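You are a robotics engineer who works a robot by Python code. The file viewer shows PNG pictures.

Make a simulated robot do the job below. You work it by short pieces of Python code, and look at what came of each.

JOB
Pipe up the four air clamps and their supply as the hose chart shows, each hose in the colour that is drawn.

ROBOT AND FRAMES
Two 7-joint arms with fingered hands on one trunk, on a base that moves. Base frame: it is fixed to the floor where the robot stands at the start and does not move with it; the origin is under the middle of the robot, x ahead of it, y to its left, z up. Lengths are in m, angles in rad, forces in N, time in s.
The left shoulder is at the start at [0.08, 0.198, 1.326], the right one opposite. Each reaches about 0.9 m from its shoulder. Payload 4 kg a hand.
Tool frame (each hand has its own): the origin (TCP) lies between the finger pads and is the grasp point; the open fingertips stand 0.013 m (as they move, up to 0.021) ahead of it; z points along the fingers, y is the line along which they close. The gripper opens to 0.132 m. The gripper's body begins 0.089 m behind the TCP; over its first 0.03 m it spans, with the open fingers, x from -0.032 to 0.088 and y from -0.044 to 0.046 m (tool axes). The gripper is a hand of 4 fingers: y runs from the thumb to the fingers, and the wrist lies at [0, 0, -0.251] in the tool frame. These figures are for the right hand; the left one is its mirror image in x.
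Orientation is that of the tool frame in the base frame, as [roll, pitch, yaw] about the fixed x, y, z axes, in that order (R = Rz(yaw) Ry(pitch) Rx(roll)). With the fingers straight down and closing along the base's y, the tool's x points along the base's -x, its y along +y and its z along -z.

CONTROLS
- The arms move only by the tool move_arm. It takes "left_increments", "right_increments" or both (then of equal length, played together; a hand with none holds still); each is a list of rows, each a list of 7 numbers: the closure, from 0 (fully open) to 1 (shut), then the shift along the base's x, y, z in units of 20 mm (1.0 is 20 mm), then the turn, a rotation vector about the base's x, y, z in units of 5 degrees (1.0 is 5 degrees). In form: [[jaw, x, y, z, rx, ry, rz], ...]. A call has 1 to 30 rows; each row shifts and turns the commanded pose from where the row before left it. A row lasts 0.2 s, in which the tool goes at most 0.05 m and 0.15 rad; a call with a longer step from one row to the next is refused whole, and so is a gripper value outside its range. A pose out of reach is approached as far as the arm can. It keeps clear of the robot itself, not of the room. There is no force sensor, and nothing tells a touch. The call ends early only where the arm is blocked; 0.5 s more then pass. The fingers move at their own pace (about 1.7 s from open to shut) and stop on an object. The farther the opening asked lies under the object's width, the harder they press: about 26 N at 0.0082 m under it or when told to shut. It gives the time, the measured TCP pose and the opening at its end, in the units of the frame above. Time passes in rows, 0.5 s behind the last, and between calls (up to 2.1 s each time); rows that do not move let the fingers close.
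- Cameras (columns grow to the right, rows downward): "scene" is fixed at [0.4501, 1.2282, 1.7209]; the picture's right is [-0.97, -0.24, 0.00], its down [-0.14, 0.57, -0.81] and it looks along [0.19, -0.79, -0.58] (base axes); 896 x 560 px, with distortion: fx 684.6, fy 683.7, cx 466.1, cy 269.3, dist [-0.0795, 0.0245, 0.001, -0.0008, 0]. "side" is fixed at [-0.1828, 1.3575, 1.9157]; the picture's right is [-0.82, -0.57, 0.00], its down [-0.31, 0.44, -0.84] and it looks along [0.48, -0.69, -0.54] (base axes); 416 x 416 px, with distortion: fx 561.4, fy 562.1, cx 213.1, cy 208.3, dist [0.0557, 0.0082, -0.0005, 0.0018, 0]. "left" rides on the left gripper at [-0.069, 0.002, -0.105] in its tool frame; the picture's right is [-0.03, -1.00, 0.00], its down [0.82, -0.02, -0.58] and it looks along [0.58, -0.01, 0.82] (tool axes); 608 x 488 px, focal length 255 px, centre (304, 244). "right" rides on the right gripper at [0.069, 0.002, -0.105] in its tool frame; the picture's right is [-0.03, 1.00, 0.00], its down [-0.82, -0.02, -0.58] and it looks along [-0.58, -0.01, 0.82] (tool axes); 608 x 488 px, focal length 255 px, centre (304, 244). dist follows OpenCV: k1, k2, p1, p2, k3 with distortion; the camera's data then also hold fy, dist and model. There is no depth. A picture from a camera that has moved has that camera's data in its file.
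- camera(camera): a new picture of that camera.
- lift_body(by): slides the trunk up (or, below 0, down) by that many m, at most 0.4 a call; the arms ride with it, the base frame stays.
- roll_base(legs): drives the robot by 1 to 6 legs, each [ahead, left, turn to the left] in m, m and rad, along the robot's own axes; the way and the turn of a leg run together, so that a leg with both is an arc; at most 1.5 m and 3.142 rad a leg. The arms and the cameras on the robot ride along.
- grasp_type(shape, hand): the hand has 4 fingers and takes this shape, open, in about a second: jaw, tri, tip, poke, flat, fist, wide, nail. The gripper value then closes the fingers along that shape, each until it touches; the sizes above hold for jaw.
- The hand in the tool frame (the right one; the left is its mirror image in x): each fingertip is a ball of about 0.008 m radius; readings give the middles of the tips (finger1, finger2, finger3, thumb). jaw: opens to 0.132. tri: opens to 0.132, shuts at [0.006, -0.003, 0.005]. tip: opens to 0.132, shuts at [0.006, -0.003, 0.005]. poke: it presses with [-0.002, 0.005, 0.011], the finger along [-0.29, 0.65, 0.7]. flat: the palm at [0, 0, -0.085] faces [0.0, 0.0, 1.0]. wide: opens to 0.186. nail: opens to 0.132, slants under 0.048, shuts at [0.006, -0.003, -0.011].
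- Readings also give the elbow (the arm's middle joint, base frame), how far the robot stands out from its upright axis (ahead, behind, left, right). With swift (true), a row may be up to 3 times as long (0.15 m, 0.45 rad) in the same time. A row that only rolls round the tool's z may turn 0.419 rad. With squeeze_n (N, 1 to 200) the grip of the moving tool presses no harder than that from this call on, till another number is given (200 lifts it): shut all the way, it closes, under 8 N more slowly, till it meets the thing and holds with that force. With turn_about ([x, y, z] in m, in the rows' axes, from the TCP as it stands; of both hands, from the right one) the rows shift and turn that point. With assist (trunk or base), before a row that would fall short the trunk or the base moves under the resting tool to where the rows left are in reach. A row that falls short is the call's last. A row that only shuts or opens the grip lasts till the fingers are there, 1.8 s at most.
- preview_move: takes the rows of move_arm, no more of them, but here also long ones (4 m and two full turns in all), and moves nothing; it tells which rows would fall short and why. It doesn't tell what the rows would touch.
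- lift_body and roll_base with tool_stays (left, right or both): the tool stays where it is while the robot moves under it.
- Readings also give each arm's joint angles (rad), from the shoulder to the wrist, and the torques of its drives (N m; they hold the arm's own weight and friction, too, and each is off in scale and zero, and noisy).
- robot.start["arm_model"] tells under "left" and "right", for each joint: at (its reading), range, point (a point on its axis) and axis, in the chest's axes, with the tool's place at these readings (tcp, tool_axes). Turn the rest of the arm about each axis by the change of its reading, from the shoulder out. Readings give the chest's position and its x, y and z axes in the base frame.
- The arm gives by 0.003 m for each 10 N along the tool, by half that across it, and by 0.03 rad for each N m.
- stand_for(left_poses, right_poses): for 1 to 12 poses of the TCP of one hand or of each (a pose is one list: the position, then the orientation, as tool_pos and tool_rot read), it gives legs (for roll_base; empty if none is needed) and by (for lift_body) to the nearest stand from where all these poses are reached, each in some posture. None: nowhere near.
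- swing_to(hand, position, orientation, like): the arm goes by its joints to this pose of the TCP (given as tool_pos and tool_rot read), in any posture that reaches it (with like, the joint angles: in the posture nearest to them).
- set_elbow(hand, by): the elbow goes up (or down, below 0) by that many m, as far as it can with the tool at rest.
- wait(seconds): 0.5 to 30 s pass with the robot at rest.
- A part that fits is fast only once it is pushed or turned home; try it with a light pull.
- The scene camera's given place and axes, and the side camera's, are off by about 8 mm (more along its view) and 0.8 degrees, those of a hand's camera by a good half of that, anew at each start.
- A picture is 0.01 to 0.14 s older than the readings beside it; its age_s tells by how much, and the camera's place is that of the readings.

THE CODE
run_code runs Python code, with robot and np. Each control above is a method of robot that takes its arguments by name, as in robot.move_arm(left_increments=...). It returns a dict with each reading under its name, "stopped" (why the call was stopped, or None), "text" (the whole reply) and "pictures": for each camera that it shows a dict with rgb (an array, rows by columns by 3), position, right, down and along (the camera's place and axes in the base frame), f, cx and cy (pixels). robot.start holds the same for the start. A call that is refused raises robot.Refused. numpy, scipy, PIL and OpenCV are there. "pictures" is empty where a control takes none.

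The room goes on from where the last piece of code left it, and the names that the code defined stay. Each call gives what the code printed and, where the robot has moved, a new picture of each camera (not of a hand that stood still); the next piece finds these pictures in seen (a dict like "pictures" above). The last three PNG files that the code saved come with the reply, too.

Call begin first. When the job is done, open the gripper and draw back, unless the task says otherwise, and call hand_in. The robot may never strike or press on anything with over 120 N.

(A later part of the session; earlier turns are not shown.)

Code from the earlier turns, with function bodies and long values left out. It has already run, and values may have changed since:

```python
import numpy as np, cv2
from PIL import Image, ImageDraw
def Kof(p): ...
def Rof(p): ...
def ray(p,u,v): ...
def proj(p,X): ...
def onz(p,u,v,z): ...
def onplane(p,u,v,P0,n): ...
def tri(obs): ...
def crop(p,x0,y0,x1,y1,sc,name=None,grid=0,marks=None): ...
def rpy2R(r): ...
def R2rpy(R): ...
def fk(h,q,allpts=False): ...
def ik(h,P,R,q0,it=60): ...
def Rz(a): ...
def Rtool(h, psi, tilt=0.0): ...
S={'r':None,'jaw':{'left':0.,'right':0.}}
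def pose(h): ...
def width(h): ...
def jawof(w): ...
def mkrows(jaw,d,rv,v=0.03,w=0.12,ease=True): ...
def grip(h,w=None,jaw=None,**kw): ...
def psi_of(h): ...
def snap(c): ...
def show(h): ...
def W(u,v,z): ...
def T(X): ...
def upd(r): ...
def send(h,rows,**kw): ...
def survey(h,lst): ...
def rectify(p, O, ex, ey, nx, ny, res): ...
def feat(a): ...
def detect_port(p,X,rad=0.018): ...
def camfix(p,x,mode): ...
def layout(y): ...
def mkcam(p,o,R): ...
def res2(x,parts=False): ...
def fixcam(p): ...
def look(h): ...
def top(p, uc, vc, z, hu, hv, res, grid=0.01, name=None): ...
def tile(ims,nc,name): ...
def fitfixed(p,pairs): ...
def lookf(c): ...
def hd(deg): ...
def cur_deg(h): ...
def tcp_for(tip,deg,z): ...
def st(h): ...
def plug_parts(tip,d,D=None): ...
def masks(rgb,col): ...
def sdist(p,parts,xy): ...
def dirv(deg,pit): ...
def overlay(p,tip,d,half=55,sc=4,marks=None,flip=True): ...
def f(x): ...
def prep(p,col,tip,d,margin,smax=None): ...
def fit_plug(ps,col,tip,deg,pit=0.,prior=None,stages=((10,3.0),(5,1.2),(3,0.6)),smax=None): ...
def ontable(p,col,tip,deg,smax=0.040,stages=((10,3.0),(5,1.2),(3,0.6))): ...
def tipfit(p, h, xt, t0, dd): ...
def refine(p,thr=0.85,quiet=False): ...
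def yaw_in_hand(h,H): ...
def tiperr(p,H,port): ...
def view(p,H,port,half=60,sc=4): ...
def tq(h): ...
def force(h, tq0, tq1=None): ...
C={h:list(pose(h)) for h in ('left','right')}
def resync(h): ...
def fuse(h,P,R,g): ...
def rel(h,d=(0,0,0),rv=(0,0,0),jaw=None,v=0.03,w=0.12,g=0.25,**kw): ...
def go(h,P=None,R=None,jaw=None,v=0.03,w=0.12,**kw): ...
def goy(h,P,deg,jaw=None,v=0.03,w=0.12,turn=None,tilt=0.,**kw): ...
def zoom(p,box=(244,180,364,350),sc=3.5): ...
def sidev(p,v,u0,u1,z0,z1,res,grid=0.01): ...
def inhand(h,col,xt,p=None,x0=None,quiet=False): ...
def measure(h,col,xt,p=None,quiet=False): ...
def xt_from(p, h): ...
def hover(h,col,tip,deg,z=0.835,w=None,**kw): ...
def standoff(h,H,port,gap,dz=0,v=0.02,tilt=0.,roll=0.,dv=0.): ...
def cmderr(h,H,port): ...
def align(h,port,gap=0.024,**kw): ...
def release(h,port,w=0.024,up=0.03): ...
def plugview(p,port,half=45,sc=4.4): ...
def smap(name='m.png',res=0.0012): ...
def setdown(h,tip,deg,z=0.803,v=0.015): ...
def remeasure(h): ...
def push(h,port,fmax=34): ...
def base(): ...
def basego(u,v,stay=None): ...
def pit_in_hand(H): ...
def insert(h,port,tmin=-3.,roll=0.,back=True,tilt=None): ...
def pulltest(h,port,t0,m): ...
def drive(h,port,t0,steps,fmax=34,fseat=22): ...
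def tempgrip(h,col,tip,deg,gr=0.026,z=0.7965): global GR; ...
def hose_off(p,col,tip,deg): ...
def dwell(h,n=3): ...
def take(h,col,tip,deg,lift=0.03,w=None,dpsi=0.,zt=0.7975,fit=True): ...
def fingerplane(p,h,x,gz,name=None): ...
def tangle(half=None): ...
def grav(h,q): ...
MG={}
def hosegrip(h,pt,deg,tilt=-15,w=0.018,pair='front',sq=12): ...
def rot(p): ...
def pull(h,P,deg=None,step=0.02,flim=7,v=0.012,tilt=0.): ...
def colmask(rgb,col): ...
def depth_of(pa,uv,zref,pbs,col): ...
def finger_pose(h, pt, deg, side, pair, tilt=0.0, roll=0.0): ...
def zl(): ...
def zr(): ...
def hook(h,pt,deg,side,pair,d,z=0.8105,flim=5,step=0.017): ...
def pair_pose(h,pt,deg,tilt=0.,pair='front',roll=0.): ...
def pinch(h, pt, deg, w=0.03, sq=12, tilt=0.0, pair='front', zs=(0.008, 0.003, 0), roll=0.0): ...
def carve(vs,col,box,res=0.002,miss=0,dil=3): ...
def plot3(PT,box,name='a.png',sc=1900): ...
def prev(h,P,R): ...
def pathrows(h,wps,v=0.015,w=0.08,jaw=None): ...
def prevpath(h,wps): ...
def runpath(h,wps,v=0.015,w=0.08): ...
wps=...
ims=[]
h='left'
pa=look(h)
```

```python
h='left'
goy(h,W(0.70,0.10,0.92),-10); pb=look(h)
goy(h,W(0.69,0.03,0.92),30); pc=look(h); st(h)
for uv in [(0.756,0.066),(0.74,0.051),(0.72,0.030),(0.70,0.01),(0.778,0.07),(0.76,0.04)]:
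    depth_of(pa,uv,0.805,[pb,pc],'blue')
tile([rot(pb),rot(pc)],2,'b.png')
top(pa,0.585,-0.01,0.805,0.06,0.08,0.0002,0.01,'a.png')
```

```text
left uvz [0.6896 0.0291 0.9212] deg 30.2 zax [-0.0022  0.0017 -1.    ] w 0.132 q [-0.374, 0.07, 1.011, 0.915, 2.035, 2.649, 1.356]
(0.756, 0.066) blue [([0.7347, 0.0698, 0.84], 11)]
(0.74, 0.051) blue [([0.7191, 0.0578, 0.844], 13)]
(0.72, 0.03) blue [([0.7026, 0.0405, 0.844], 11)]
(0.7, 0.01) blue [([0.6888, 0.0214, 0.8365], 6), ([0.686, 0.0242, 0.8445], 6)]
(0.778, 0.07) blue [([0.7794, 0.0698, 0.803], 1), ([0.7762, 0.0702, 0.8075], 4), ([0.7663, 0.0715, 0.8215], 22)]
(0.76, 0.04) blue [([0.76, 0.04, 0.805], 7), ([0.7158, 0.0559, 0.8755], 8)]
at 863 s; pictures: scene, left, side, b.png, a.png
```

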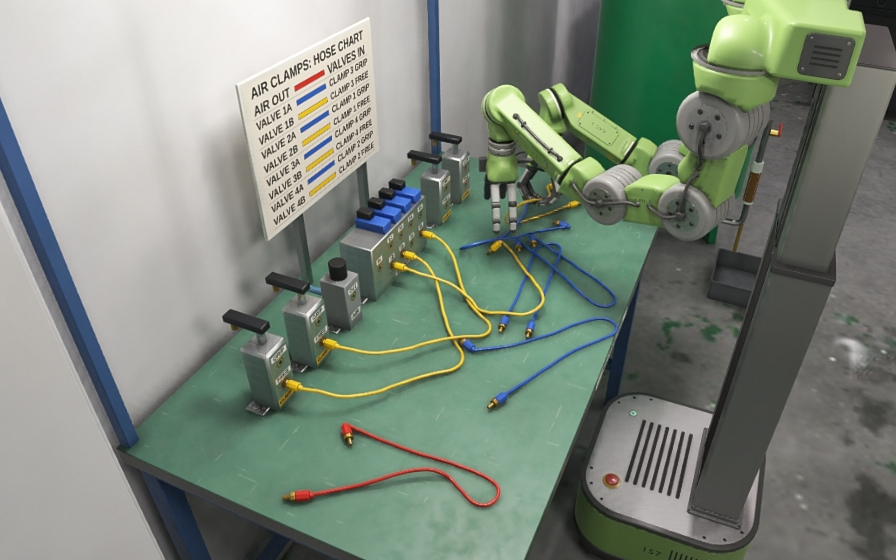

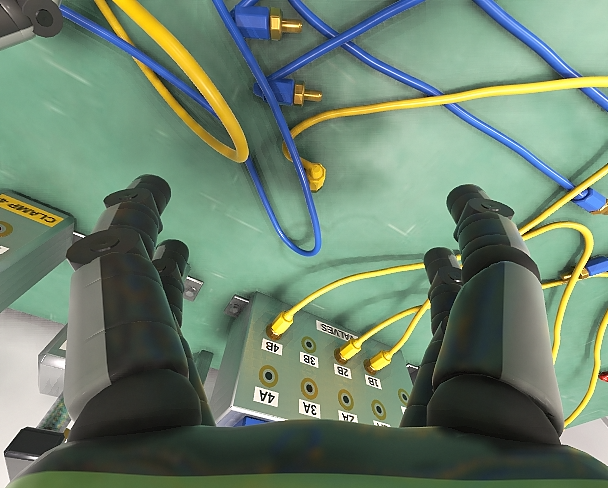

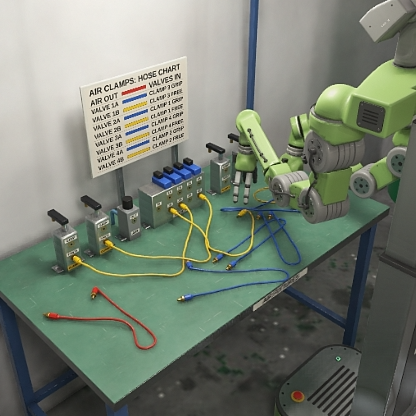

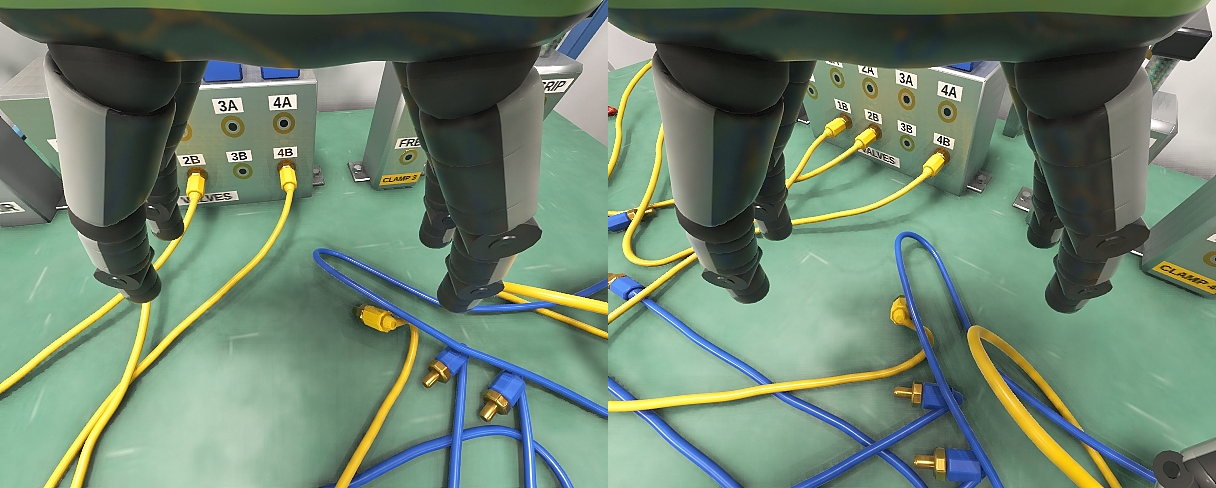

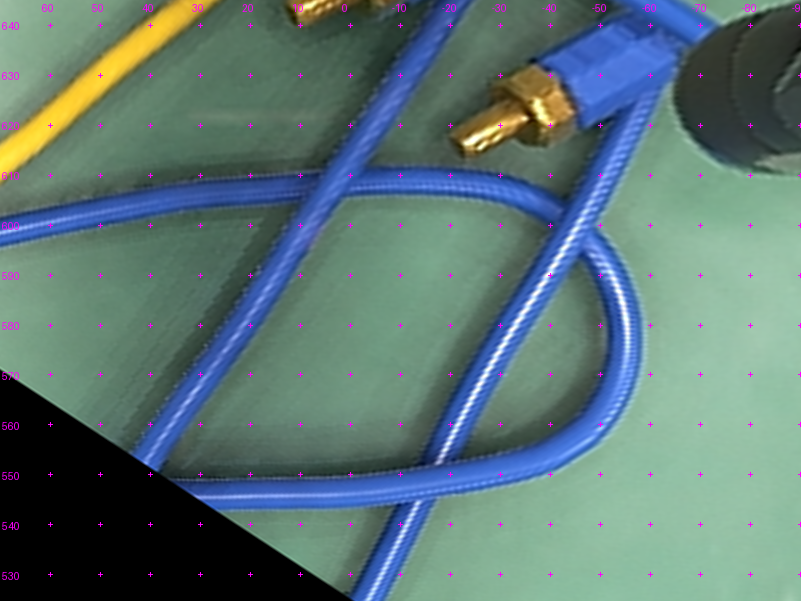

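```python
h='left'
ok=pinch(h,(0.724,0.062,0.843),42,w=0.022,tilt=12,pair='rear',zs=(0.006,0)); ims=[rot(look(h))]
if ok:
    ok=pull(h,C[h][0]+W(0.0,0.02,0.04),step=0.015,flim=5); ims.append(rot(look('right')))
if ok:
    ok=pull(h,C[h][0]+W(0.0,0.06,0.05),step=0.02,flim=5); ims.append(rot(look('right')))
st(h); ims.append(crop(lookf('scene'),400,130,640,322,2.53))
tile(ims,2,'a.png')
```

```text
dz 0 F [ 0.6 -0.1  0.3] gaps rear/front [0.0157 0.0093]
forces [0.9 0.7]
forces [1.2 0.3 0.8]
left uvz [0.7376 0.1563 0.9245] deg 42.1 zax [ 0.1559  0.1428 -0.9774] w 0.0001 q [-0.178, 0.063, 0.92, 1.084, 1.977, 2.499, 1.419]
at 876 s; pictures: scene, left, side, a.png
```

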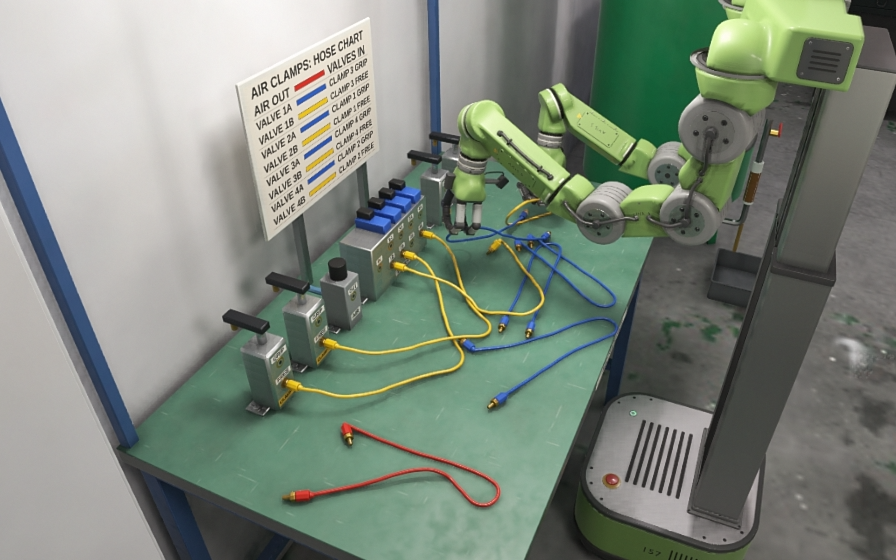

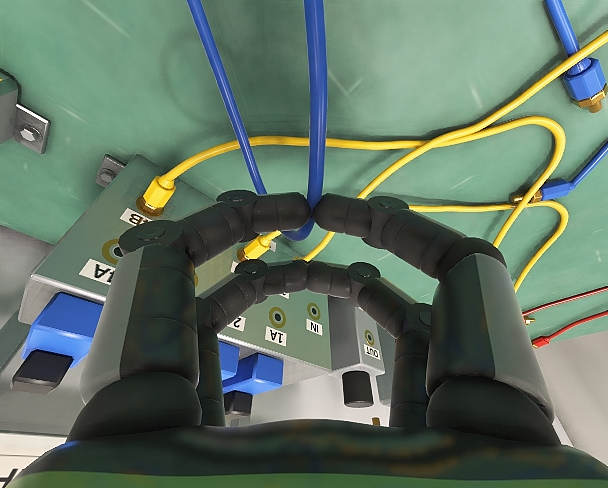

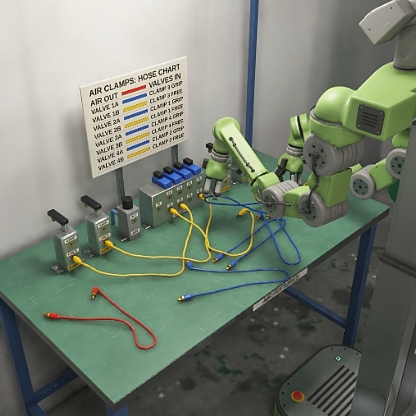

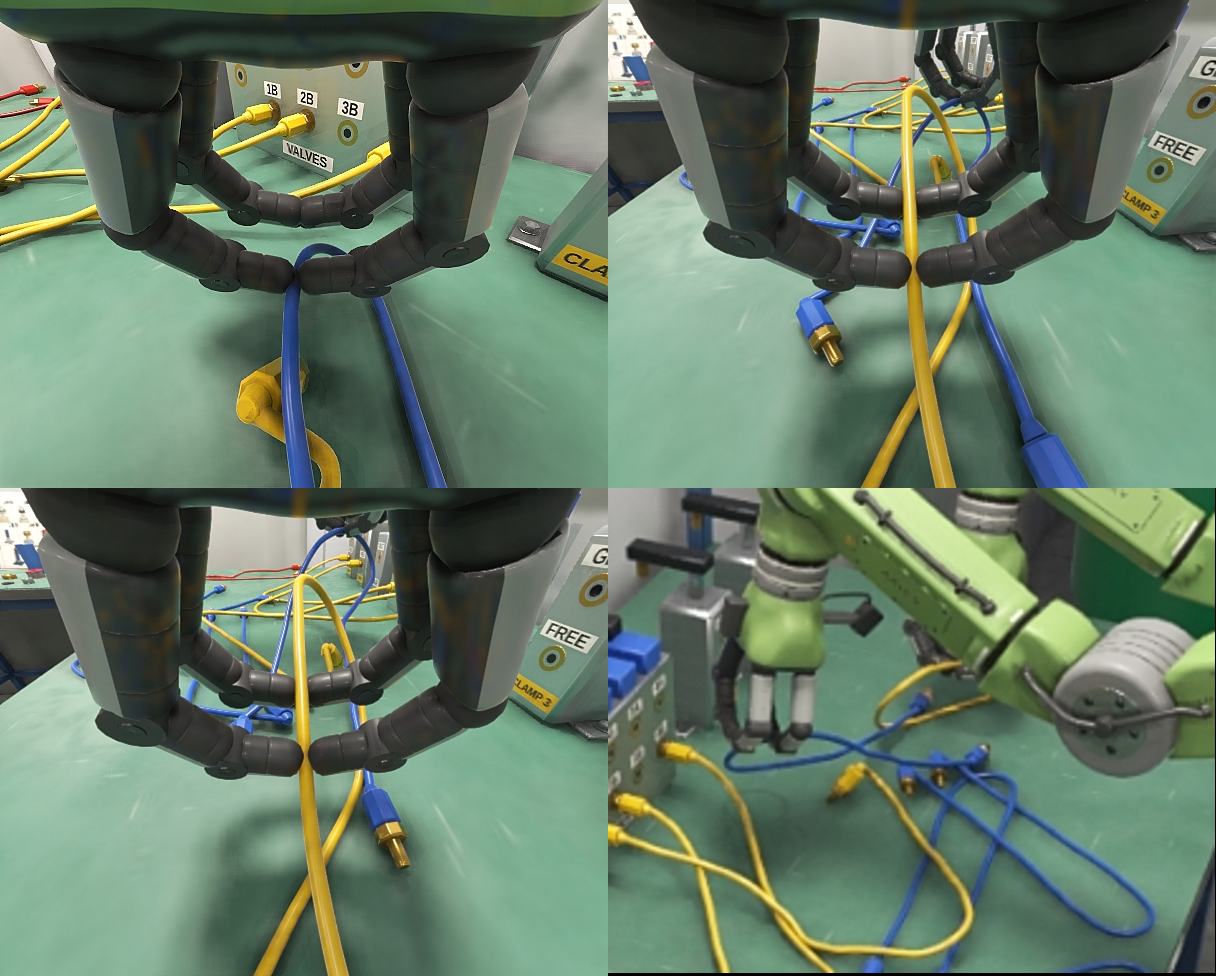

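```python
def fchk(h,fn,lim=6):
    t0=tq(h)-grav(h,S['r'][h+'_joint angles'])@MG[h]; fn()
    F=force(h,t0,tq(h)-grav(h,S['r'][h+'_joint angles'])@MG[h]); print(T(C[h][0]).round(3),'F',F.round(1)); return np.linalg.norm(F)<lim and not S['short']
h='left'; ims=[]
for wp in (((0.735,0.19,0.97),42,20),((0.72,0.20,1.03),40,30),((0.70,0.17,1.10),35,42),((0.68,0.13,1.17),30,50),((0.67,0.10,1.24),25,55)):
    ok=fchk(h,lambda:runpath(h,[wp],v=0.012,w=0.06)); ims.append(crop(lookf('scene'),400,100,640,322,2.2))
    if not ok: break
ims.append(rot(look('right')))
tile(ims,3,'a.png')
```

```text
[0.735 0.19  0.97 ] F [ 3.4  0.1 -0.4]
[0.72  0.199 1.03 ] F [-1.1  0.8 -0.2]
[0.701 0.17  1.1  ] F [ 2.6  0.5 -0. ]
[0.68  0.131 1.17 ] F [ 0.6 -0.3 -0.4]
[0.671 0.1   1.24 ] F [-0.1  0.  -1. ]
at 885 s; pictures: scene, left, side, a.png
```

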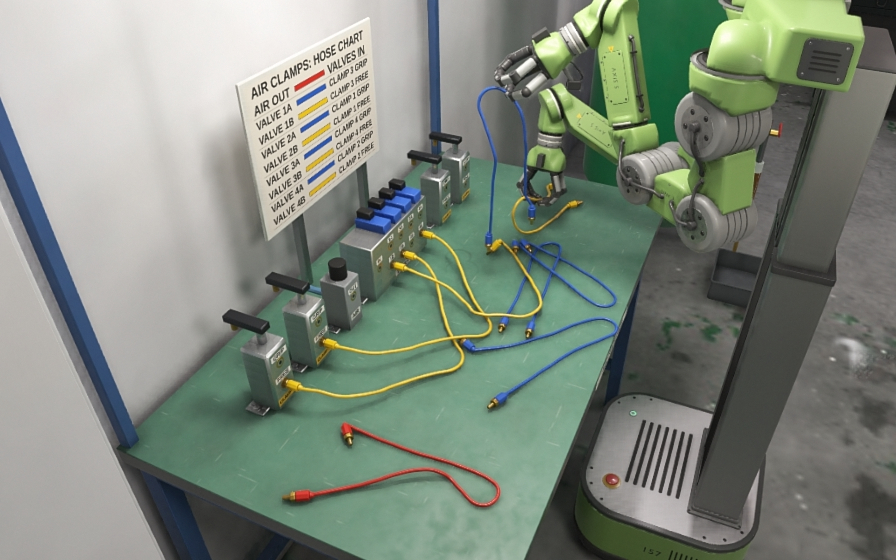

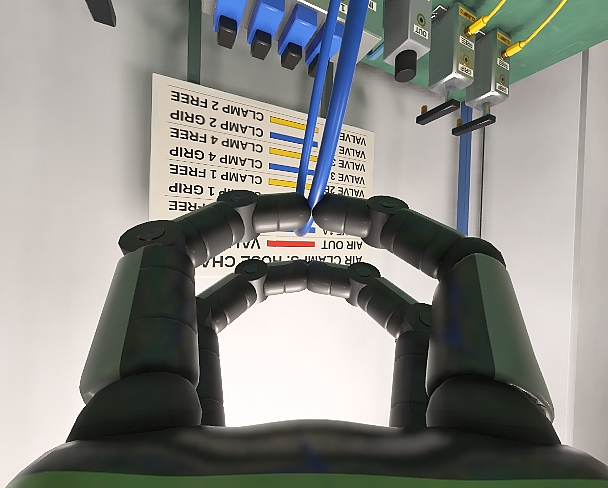

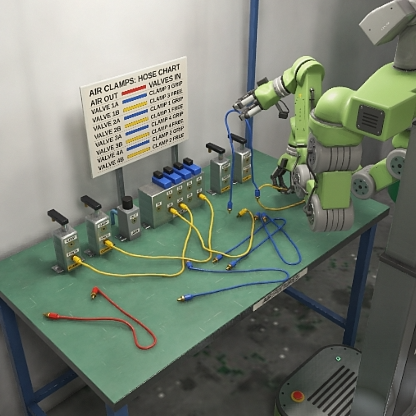

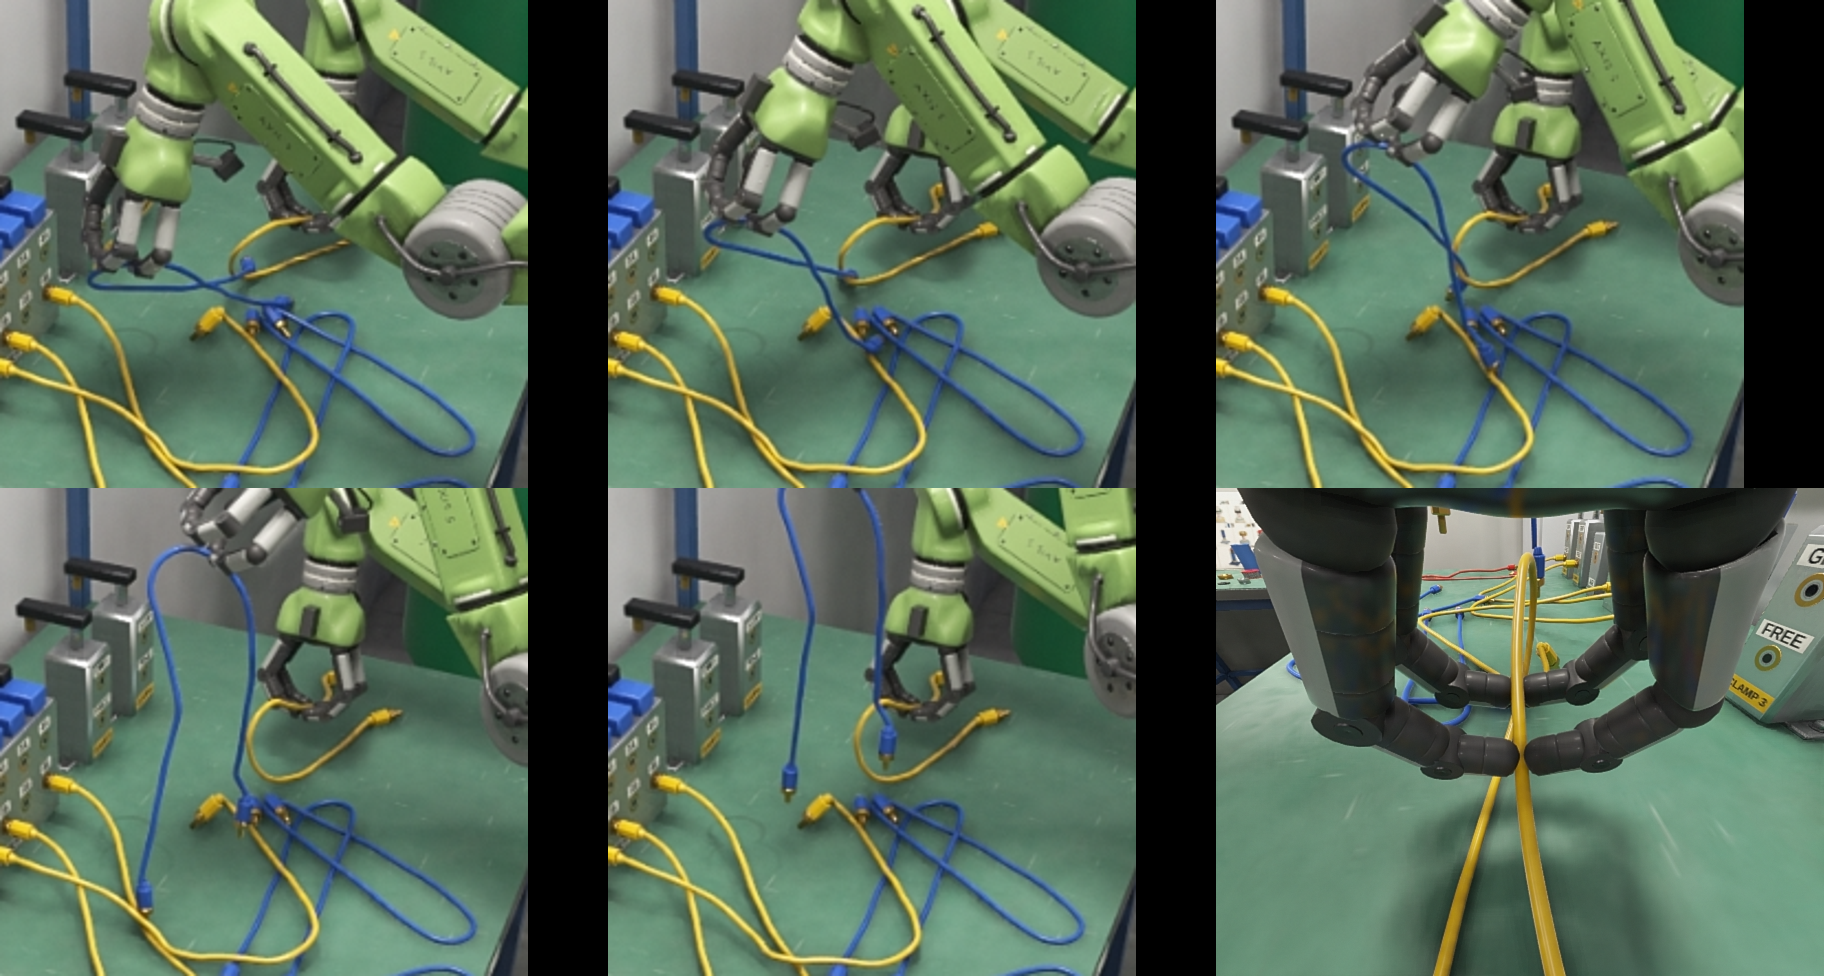

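```python
h='right'
goy(h,W(0.70,-0.16,0.855),88,tilt=10,v=0.01)
goy(h,W(0.745,-0.17,0.815),92,tilt=2,v=0.008); p1=look(h)
grip(h,0.03); rel(h,(0,0,0.08),v=0.015)
goy(h,W(0.66,-0.26,0.94),20,jaw=0.); st(h)
pa=look(h); top(pa,0.68,-0.22,0.805,0.17,0.22,0.0005,0.02,'a.png'); smap()
```

```text
right uvz [ 0.6604 -0.2585  0.9405] deg 20.0 zax [-0.0034  0.0036 -1.    ] w 0.1323 q [0.157, -0.185, 1.155, 1.093, 1.831, 2.88, -0.243]
at 899 s; pictures: scene, right, side, a.png, m.png
```

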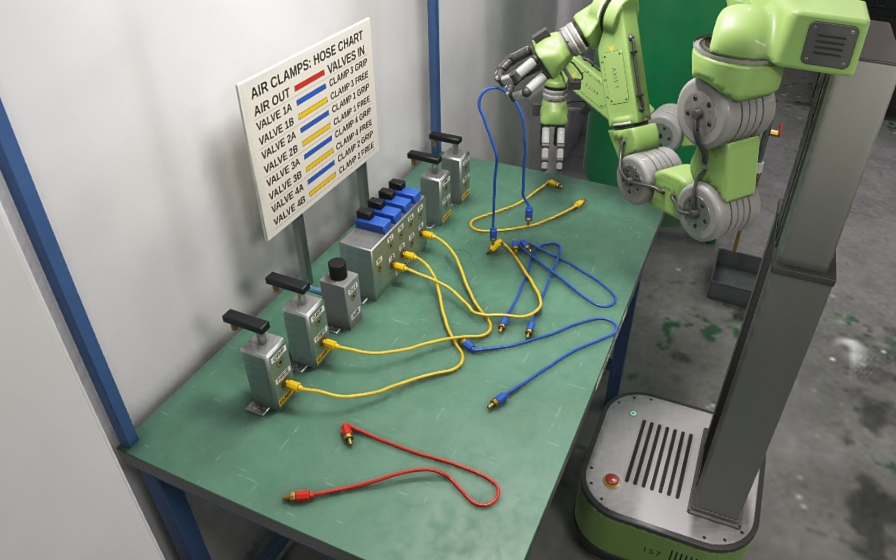

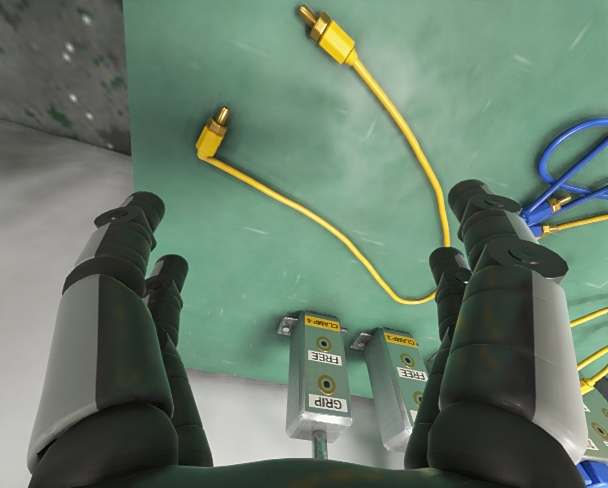

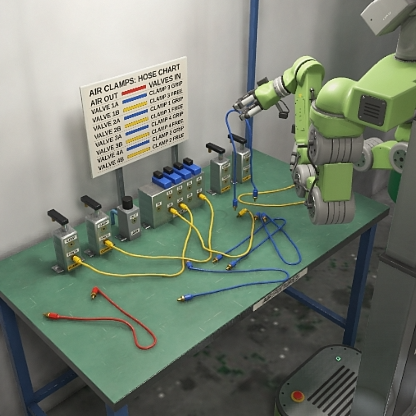

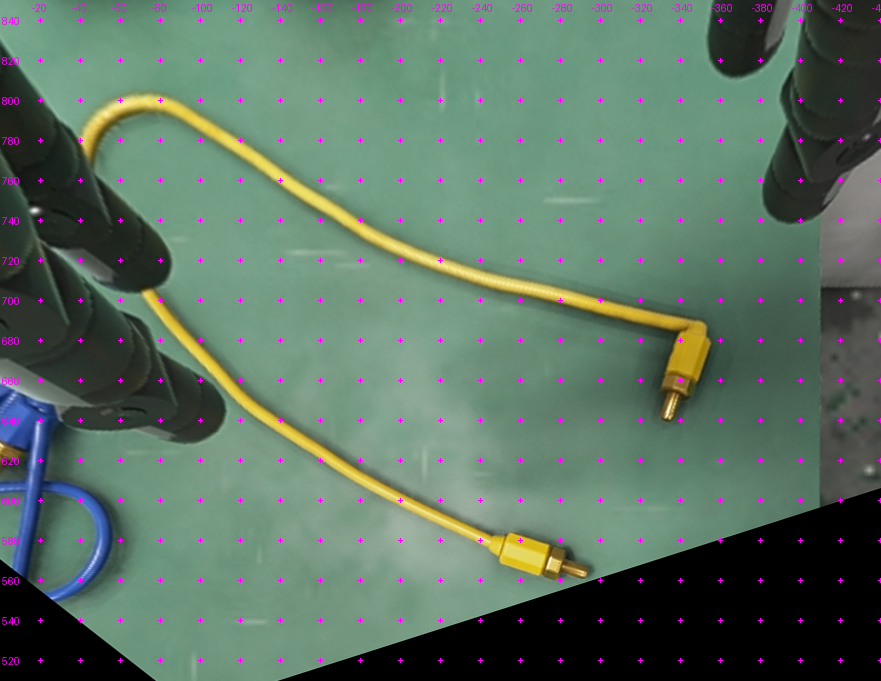

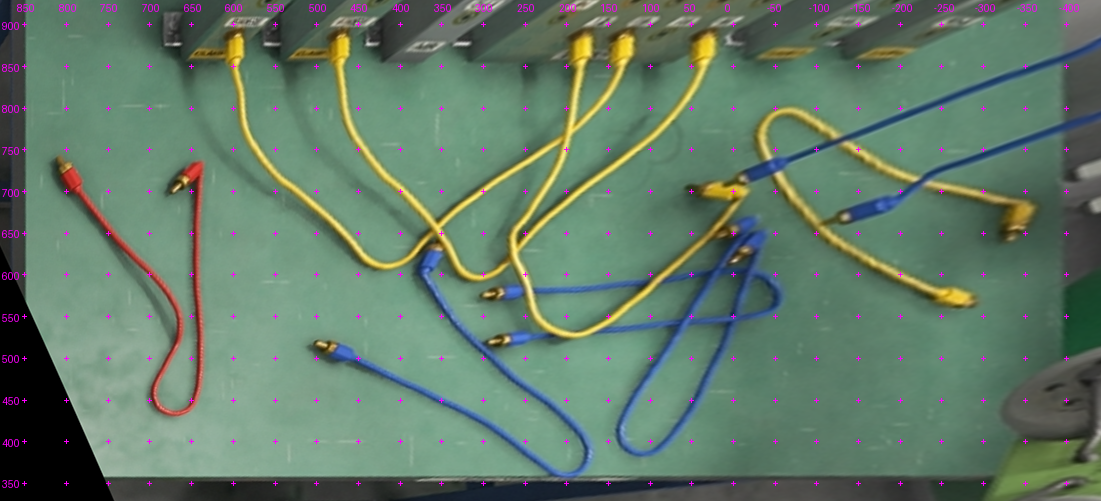

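```python
ps=lookf('scene'); pd=lookf('side')
for q in [(712,288),(760,305),(712,243),(690,220),(757,195)]:
    print(q,T(onz(ps,*q,0.0)).round(2))
print({k:v for k,v in S['r'].items() if 'stand' in k or 'out' in k})
goy('right',W(0.62,-0.36,0.98),-70,tilt=30); st('right')
Image.fromarray(look('right')['rgb']).rotate(180).resize((1216,976)).save('a.png')
```

```text
(712, 288) [ 0.18 -1.19  0.  ]
(760, 305) [-0.02 -1.15  0.  ]
(712, 243) [ 0.22 -1.54  0.  ]
(690, 220) [ 0.35 -1.7   0.  ]
(757, 195) [ 0.07 -2.1   0.  ]
{"right joints allow a turn about the tool's z of": [3.142, -2.967], 'stands out': [0.544, 0.275, 0.296, 0.35]}
right uvz [ 0.6188 -0.3597  0.9784] deg -70.1 zax [ 0.1682 -0.4676 -0.8678] w 0.1323 q [0.147, -0.117, 0.565, 1.906, 1.421, 2.765, 1.143]
at 905 s; pictures: scene, right, side, a.png
```

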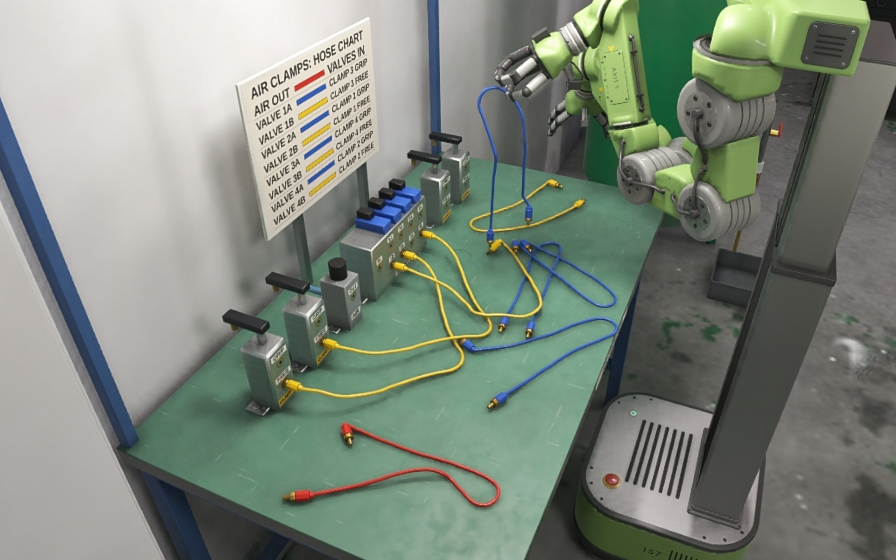

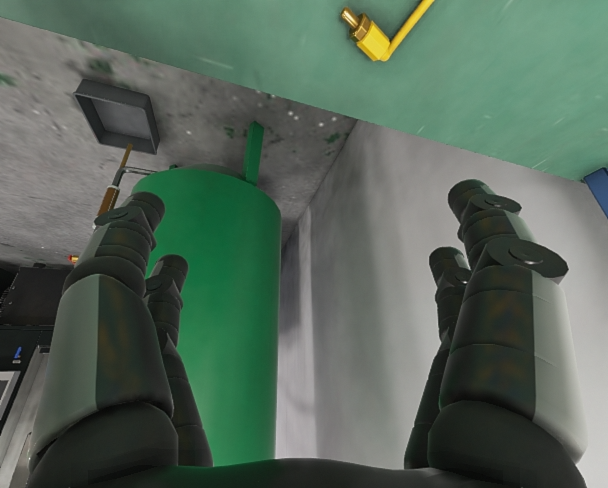

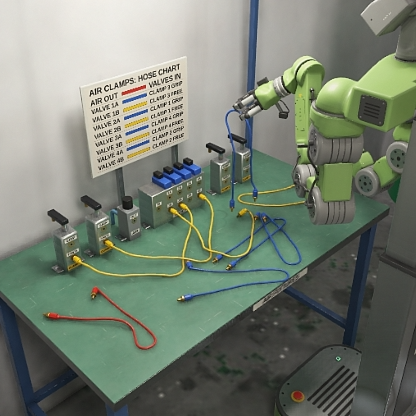

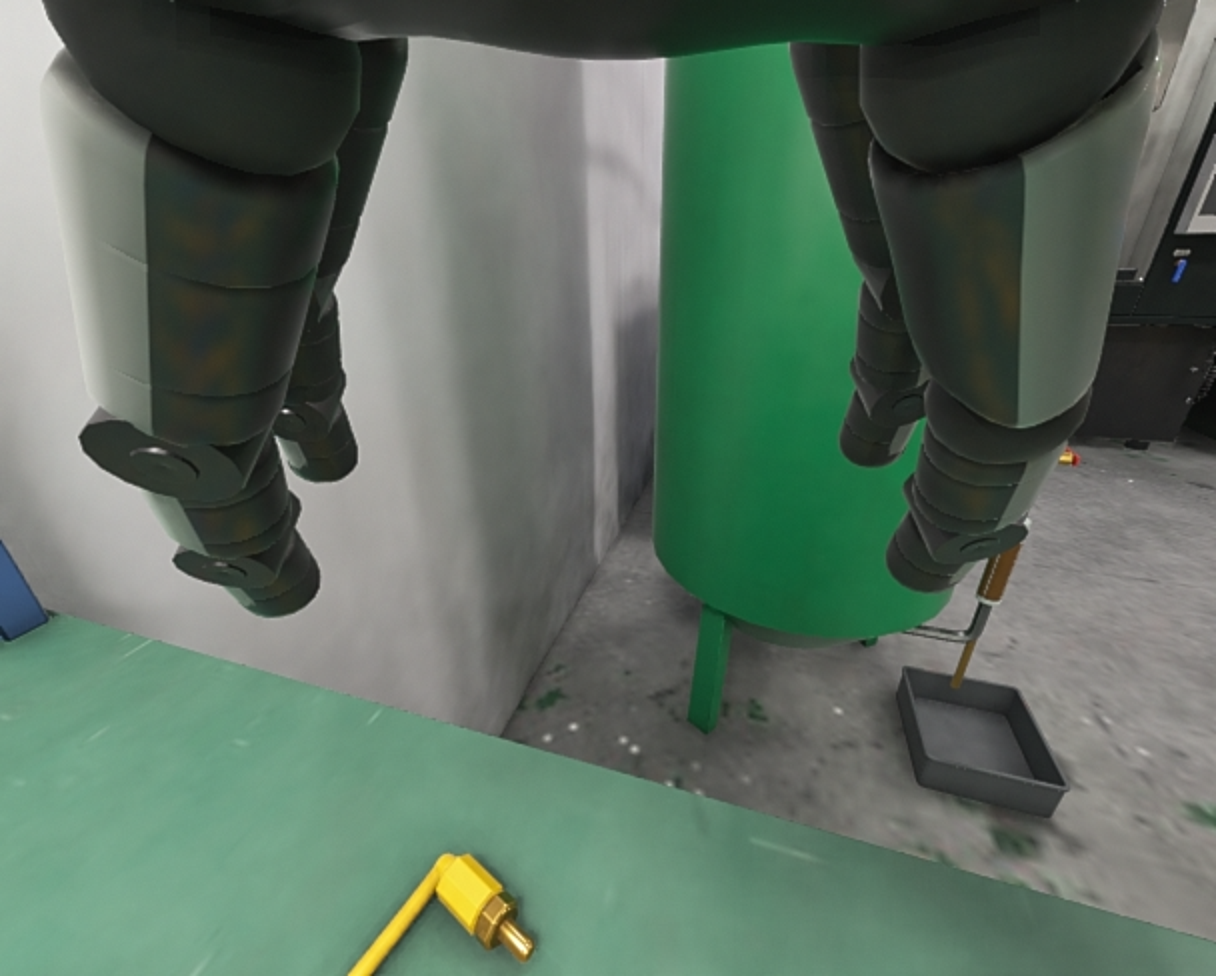

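```python
goy('right',W(0.68,-0.45,0.96),30,tilt=0)
basego(-0.03,-0.20); h='left'; st(h); st('right')
wps=[((0.475,-0.02,1.23),0,55),((0.475,-0.01,1.19),0,55),((0.475,-0.05,1.15),-5,52),((0.47,-0.13,1.07),-25,42),((0.465,-0.22,0.98),-50,28),((0.46,-0.30,0.89),-75,15),((0.46,-0.335,0.84),-88,5)]
print(prevpath(h,wps))
```

```text
base [-0.032 -0.199  0.011] chest z 1.3105
left uvz [ 0.4695 -0.1011  1.242 ] deg 25.1 zax [ 0.7431  0.3502 -0.5702] w 0.0001 q [-0.679, -0.192, 1.415, 1.485, 1.22, 2.534, 0.976]
right uvz [ 0.4782 -0.6494  0.9605] deg 30.1 zax [ 0.0025  0.0056 -1.    ] w 0.1323 q [0.543, 0.234, 0.904, 0.892, 1.96, 2.742, -0.675]
every row is in reach
at 914 s; pictures: scene, right, left, side
```

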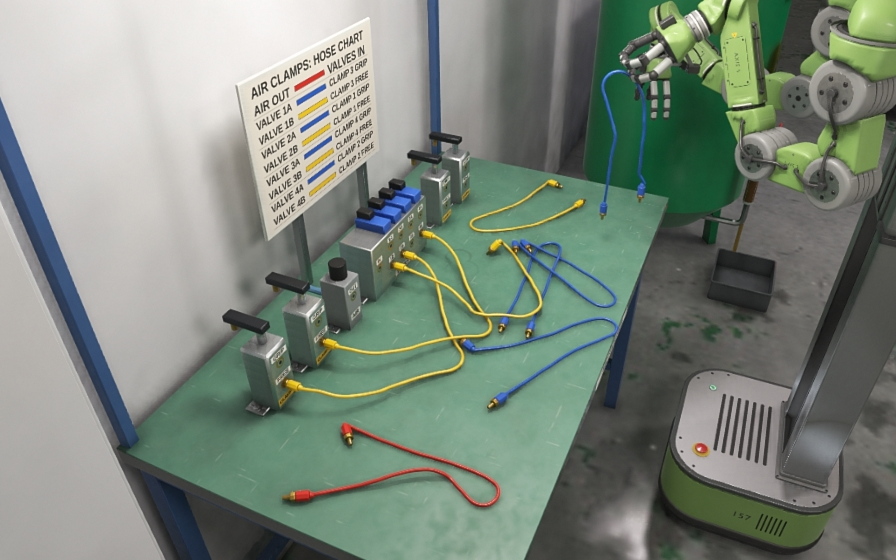

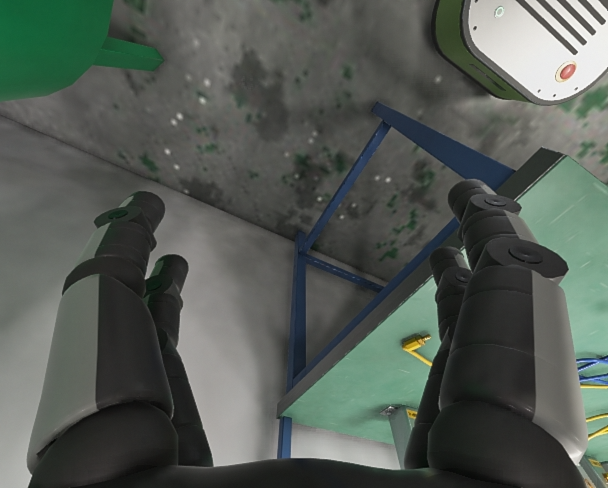

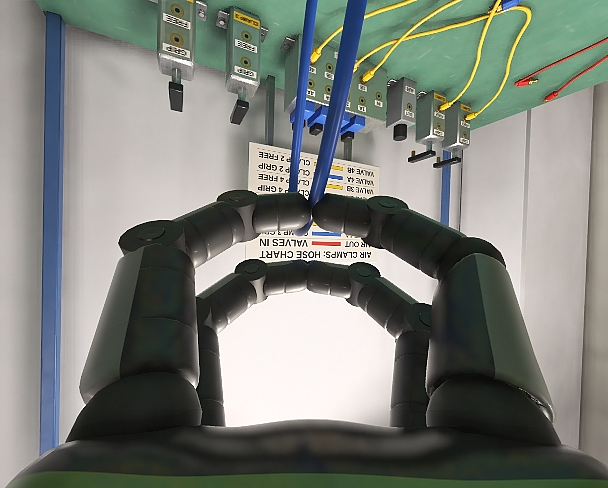

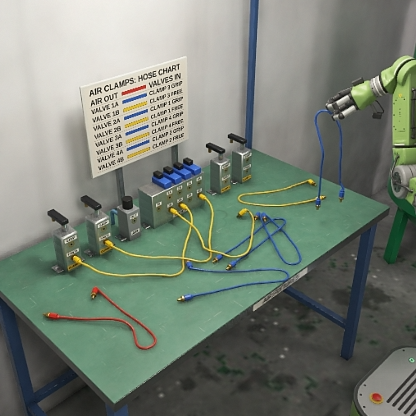

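```python
h='left'
runpath(h,[((0.485,-0.02,1.215),0,55)],v=0.01,w=0.05); upd(robot.wait(seconds=3)); st(h)
ps=lookf('scene'); pd=lookf('side')
g=carve([ps,pd],'blue',((0.34,0.60),(-0.10,0.06),(0.835,0.93)),0.003,miss=0,dil=3)
for z in np.arange(0.84,0.93,0.015):
    k=abs(g[:,2]-z)<0.004
    if k.any(): print('%.3f'%z,np.unique((g[k,:2]*50).round()/50,axis=0).tolist())
tile([crop(ps,520,150,700,300,4,grid=20),crop(pd,260,160,380,260,6,grid=20)],2,'a.png')
```

```text
left uvz [ 0.4884 -0.0184  1.2129] deg 0.4 zax [ 0.8175  0.0015 -0.576 ] w 0.0001 q [-0.087, -0.271, 1.19, 1.934, 2.135, 2.435, 0.663]
0.840 [[0.5, -0.04], [0.52, -0.06], [0.52, -0.04], [0.52, 0.04], [0.52, 0.06], [0.54, -0.0], [0.54, 0.02], [0.54, 0.04], [0.56, -0.02], [0.56, -0.0], [0.56, 0.02], [0.56, 0.04], [0.58, 0.0], [0.58, 0.02], [0.58, 0.04], [0.58, 0.06], [0.6, 0.0], [0.6, 0.02], [0.6, 0.04]]
0.855 [[0.5, -0.04], [0.5, -0.02], [0.52, -0.06], [0.52, -0.04], [0.52, 0.04], [0.52, 0.06], [0.54, 0.02], [0.54, 0.04], [0.54, 0.06], [0.56, 0.02], [0.56, 0.04], [0.56, 0.06], [0.58, 0.02], [0.58, 0.04], [0.58, 0.06], [0.6, 0.04], [0.6, 0.06]]
0.870 [[0.48, -0.0], [0.5, -0.04], [0.5, -0.02], [0.5, -0.0], [0.52, -0.04], [0.52, -0.02], [0.52, 0.06], [0.54, 0.02], [0.54, 0.04], [0.54, 0.06], [0.56, 0.04], [0.56, 0.06], [0.58, 0.04], [0.58, 0.06], [0.6, 0.06]]
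0.885 [[0.48, 0.0], [0.48, 0.02], [0.5, -0.04], [0.5, -0.02], [0.5, -0.0], [0.5, 0.02], [0.52, 0.06], [0.54, 0.06], [0.56, 0.06]]
0.900 [[0.48, 0.0], [0.48, 0.02], [0.48, 0.06], [0.5, -0.02], [0.5, -0.0], [0.5, 0.02], [0.5, 0.06]]
0.915 [[0.4, -0.02], [0.42, -0.04], [0.42, -0.02], [0.48, 0.02]]
0.930 [[0.4, -0.02], [0.4, -0.0], [0.42, -0.04], [0.42, -0.02], [0.42, -0.0]]
at 922 s; pictures: scene, left, side, a.png
```

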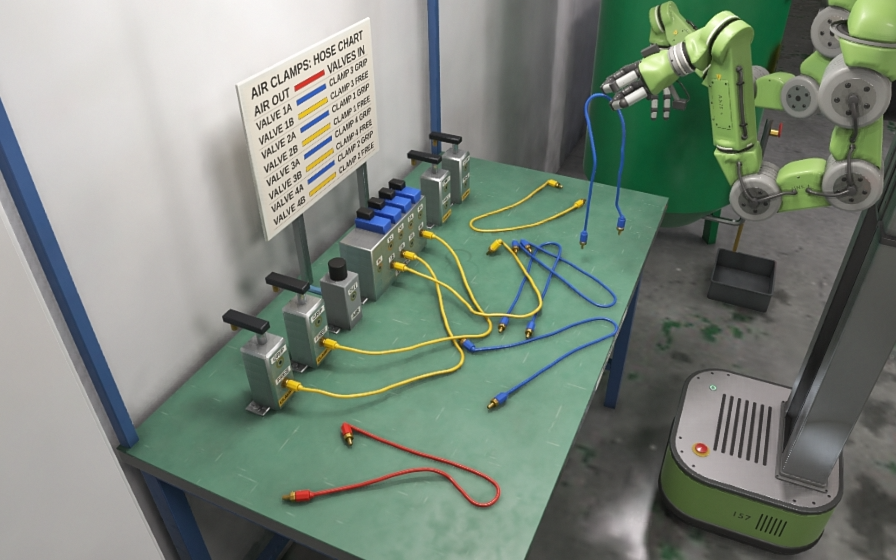

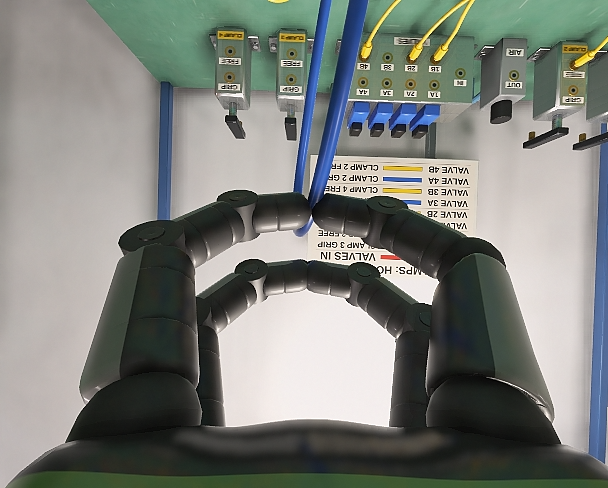

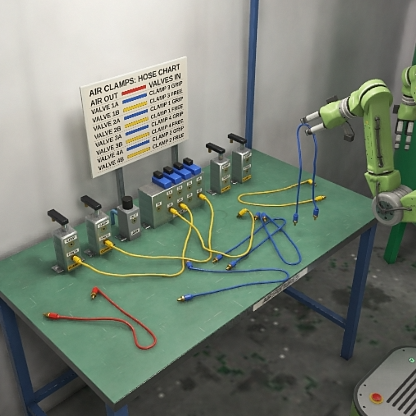

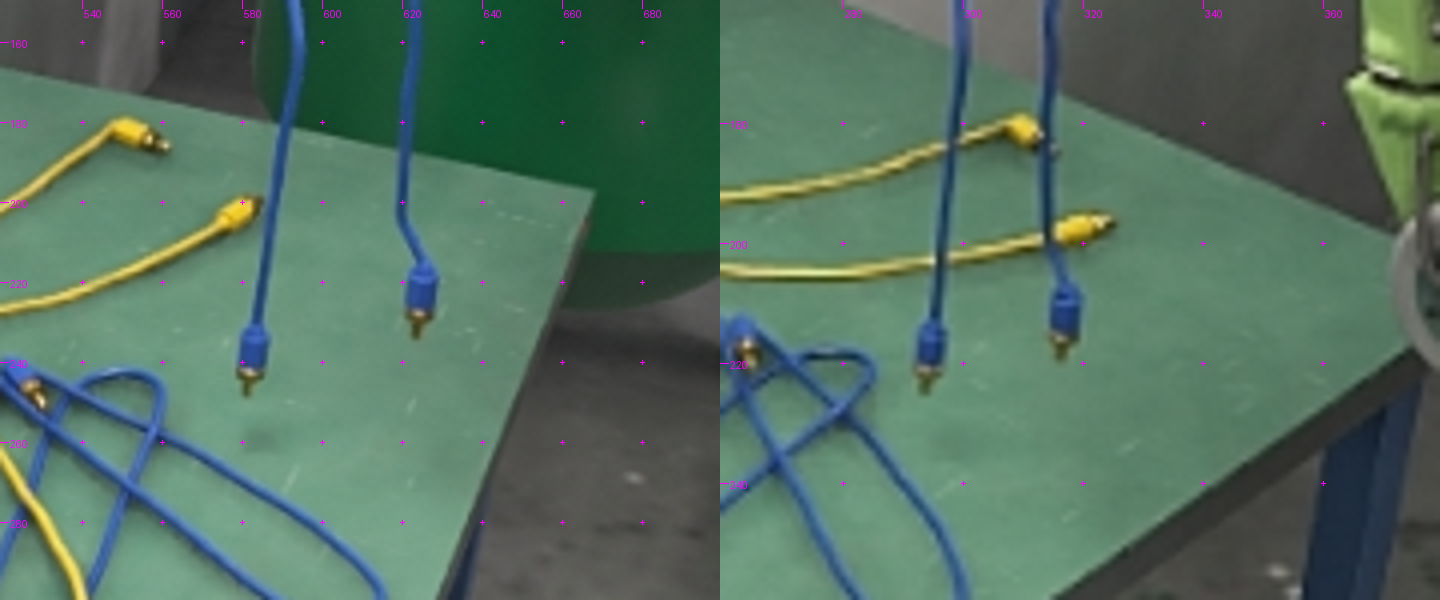

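```python
h='left'; ims=[]
wps=[((0.50,-0.015,1.19),0,55),((0.50,-0.055,1.15),-5,52),((0.495,-0.13,1.07),-20,42),((0.48,-0.22,0.98),-45,28),((0.47,-0.295,0.89),-72,15),((0.465,-0.33,0.845),-86,5)]
for seg in (wps[:3],wps[3:4],wps[4:]):
    runpath(h,seg,v=0.012,w=0.06); st(h); ims.append(crop(lookf('scene'),480,130,720,322,2.53))
    if S['short']: break
tile(ims,3,'a.png')
```

```text
left uvz [ 0.4966 -0.1288  1.0677] deg -19.8 zax [ 0.63   -0.2297 -0.7418] w 0.0001 q [-0.244, -0.216, 0.841, 1.904, 2.409, 2.253, 0.696]
left uvz [ 0.4811 -0.2208  0.9799] deg -45.1 zax [ 0.327  -0.3336 -0.8842] w 0.0001 q [-0.379, -0.082, 0.763, 1.614, 2.48, 2.328, 0.394]
left uvz [ 0.4648 -0.3292  0.8468] deg -86.0 zax [ 0.0042 -0.0828 -0.9966] w 0.0001 q [-0.646, 0.363, 0.483, 0.974, 2.428, 2.204, -0.058]
at 935 s; pictures: scene, left, side, a.png
```

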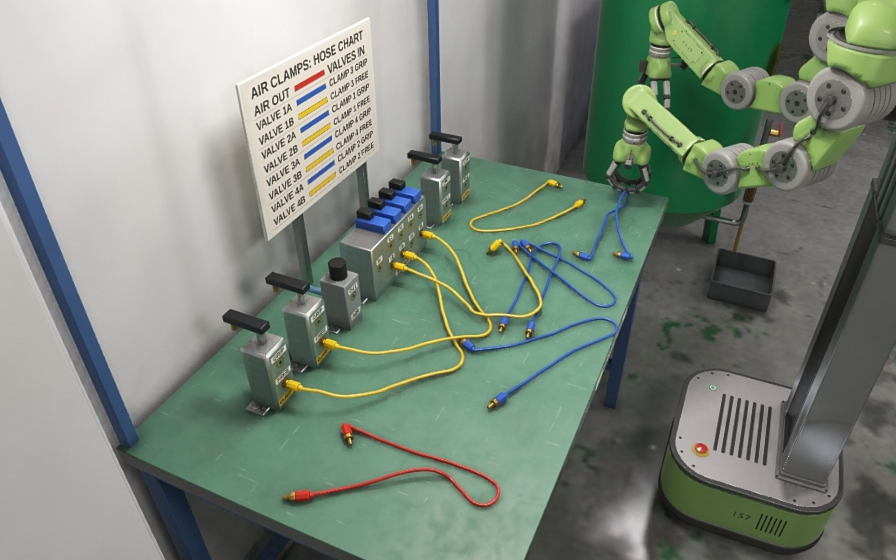

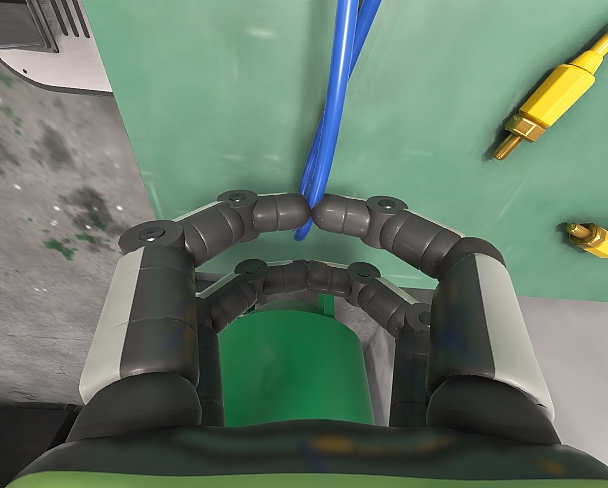

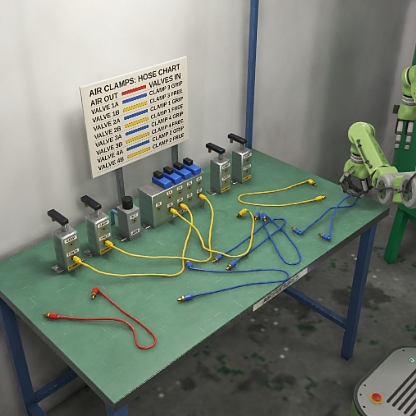

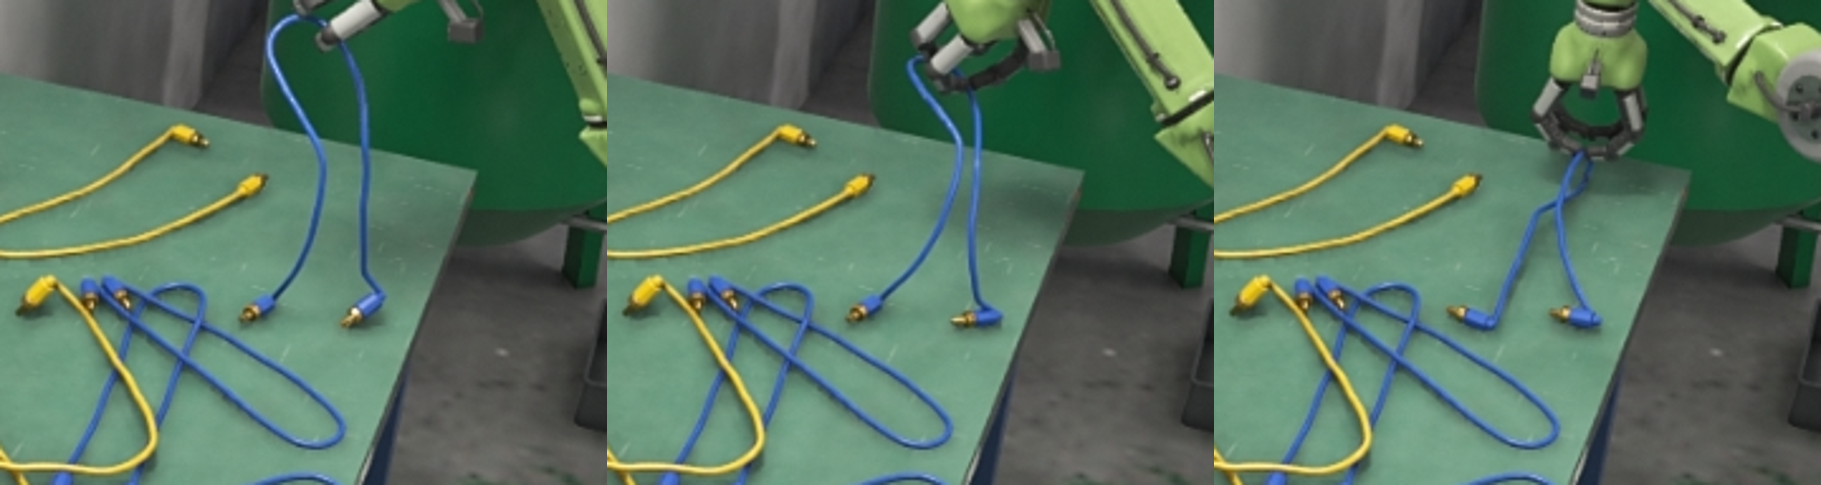

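```python
h='left'
goy(h,W(0.46,-0.37,0.843),-88,tilt=3,v=0.01)
goy(h,W(0.435,-0.37,0.818),-88,tilt=0,v=0.008); grip(h,0.03); rel(h,(0,0,0.08),v=0.015)
goy(h,W(0.52,-0.05,0.95),-10,jaw=0.); st(h)
smap()
```

```text
left uvz [ 0.5195 -0.0478  0.9503] deg -10.1 zax [ 0.0007 -0.0017 -1.    ] w 0.132 q [-0.106, 0.103, 0.979, 0.965, 1.922, 2.784, 0.272]
at 945 s; pictures: scene, left, side, m.png
```

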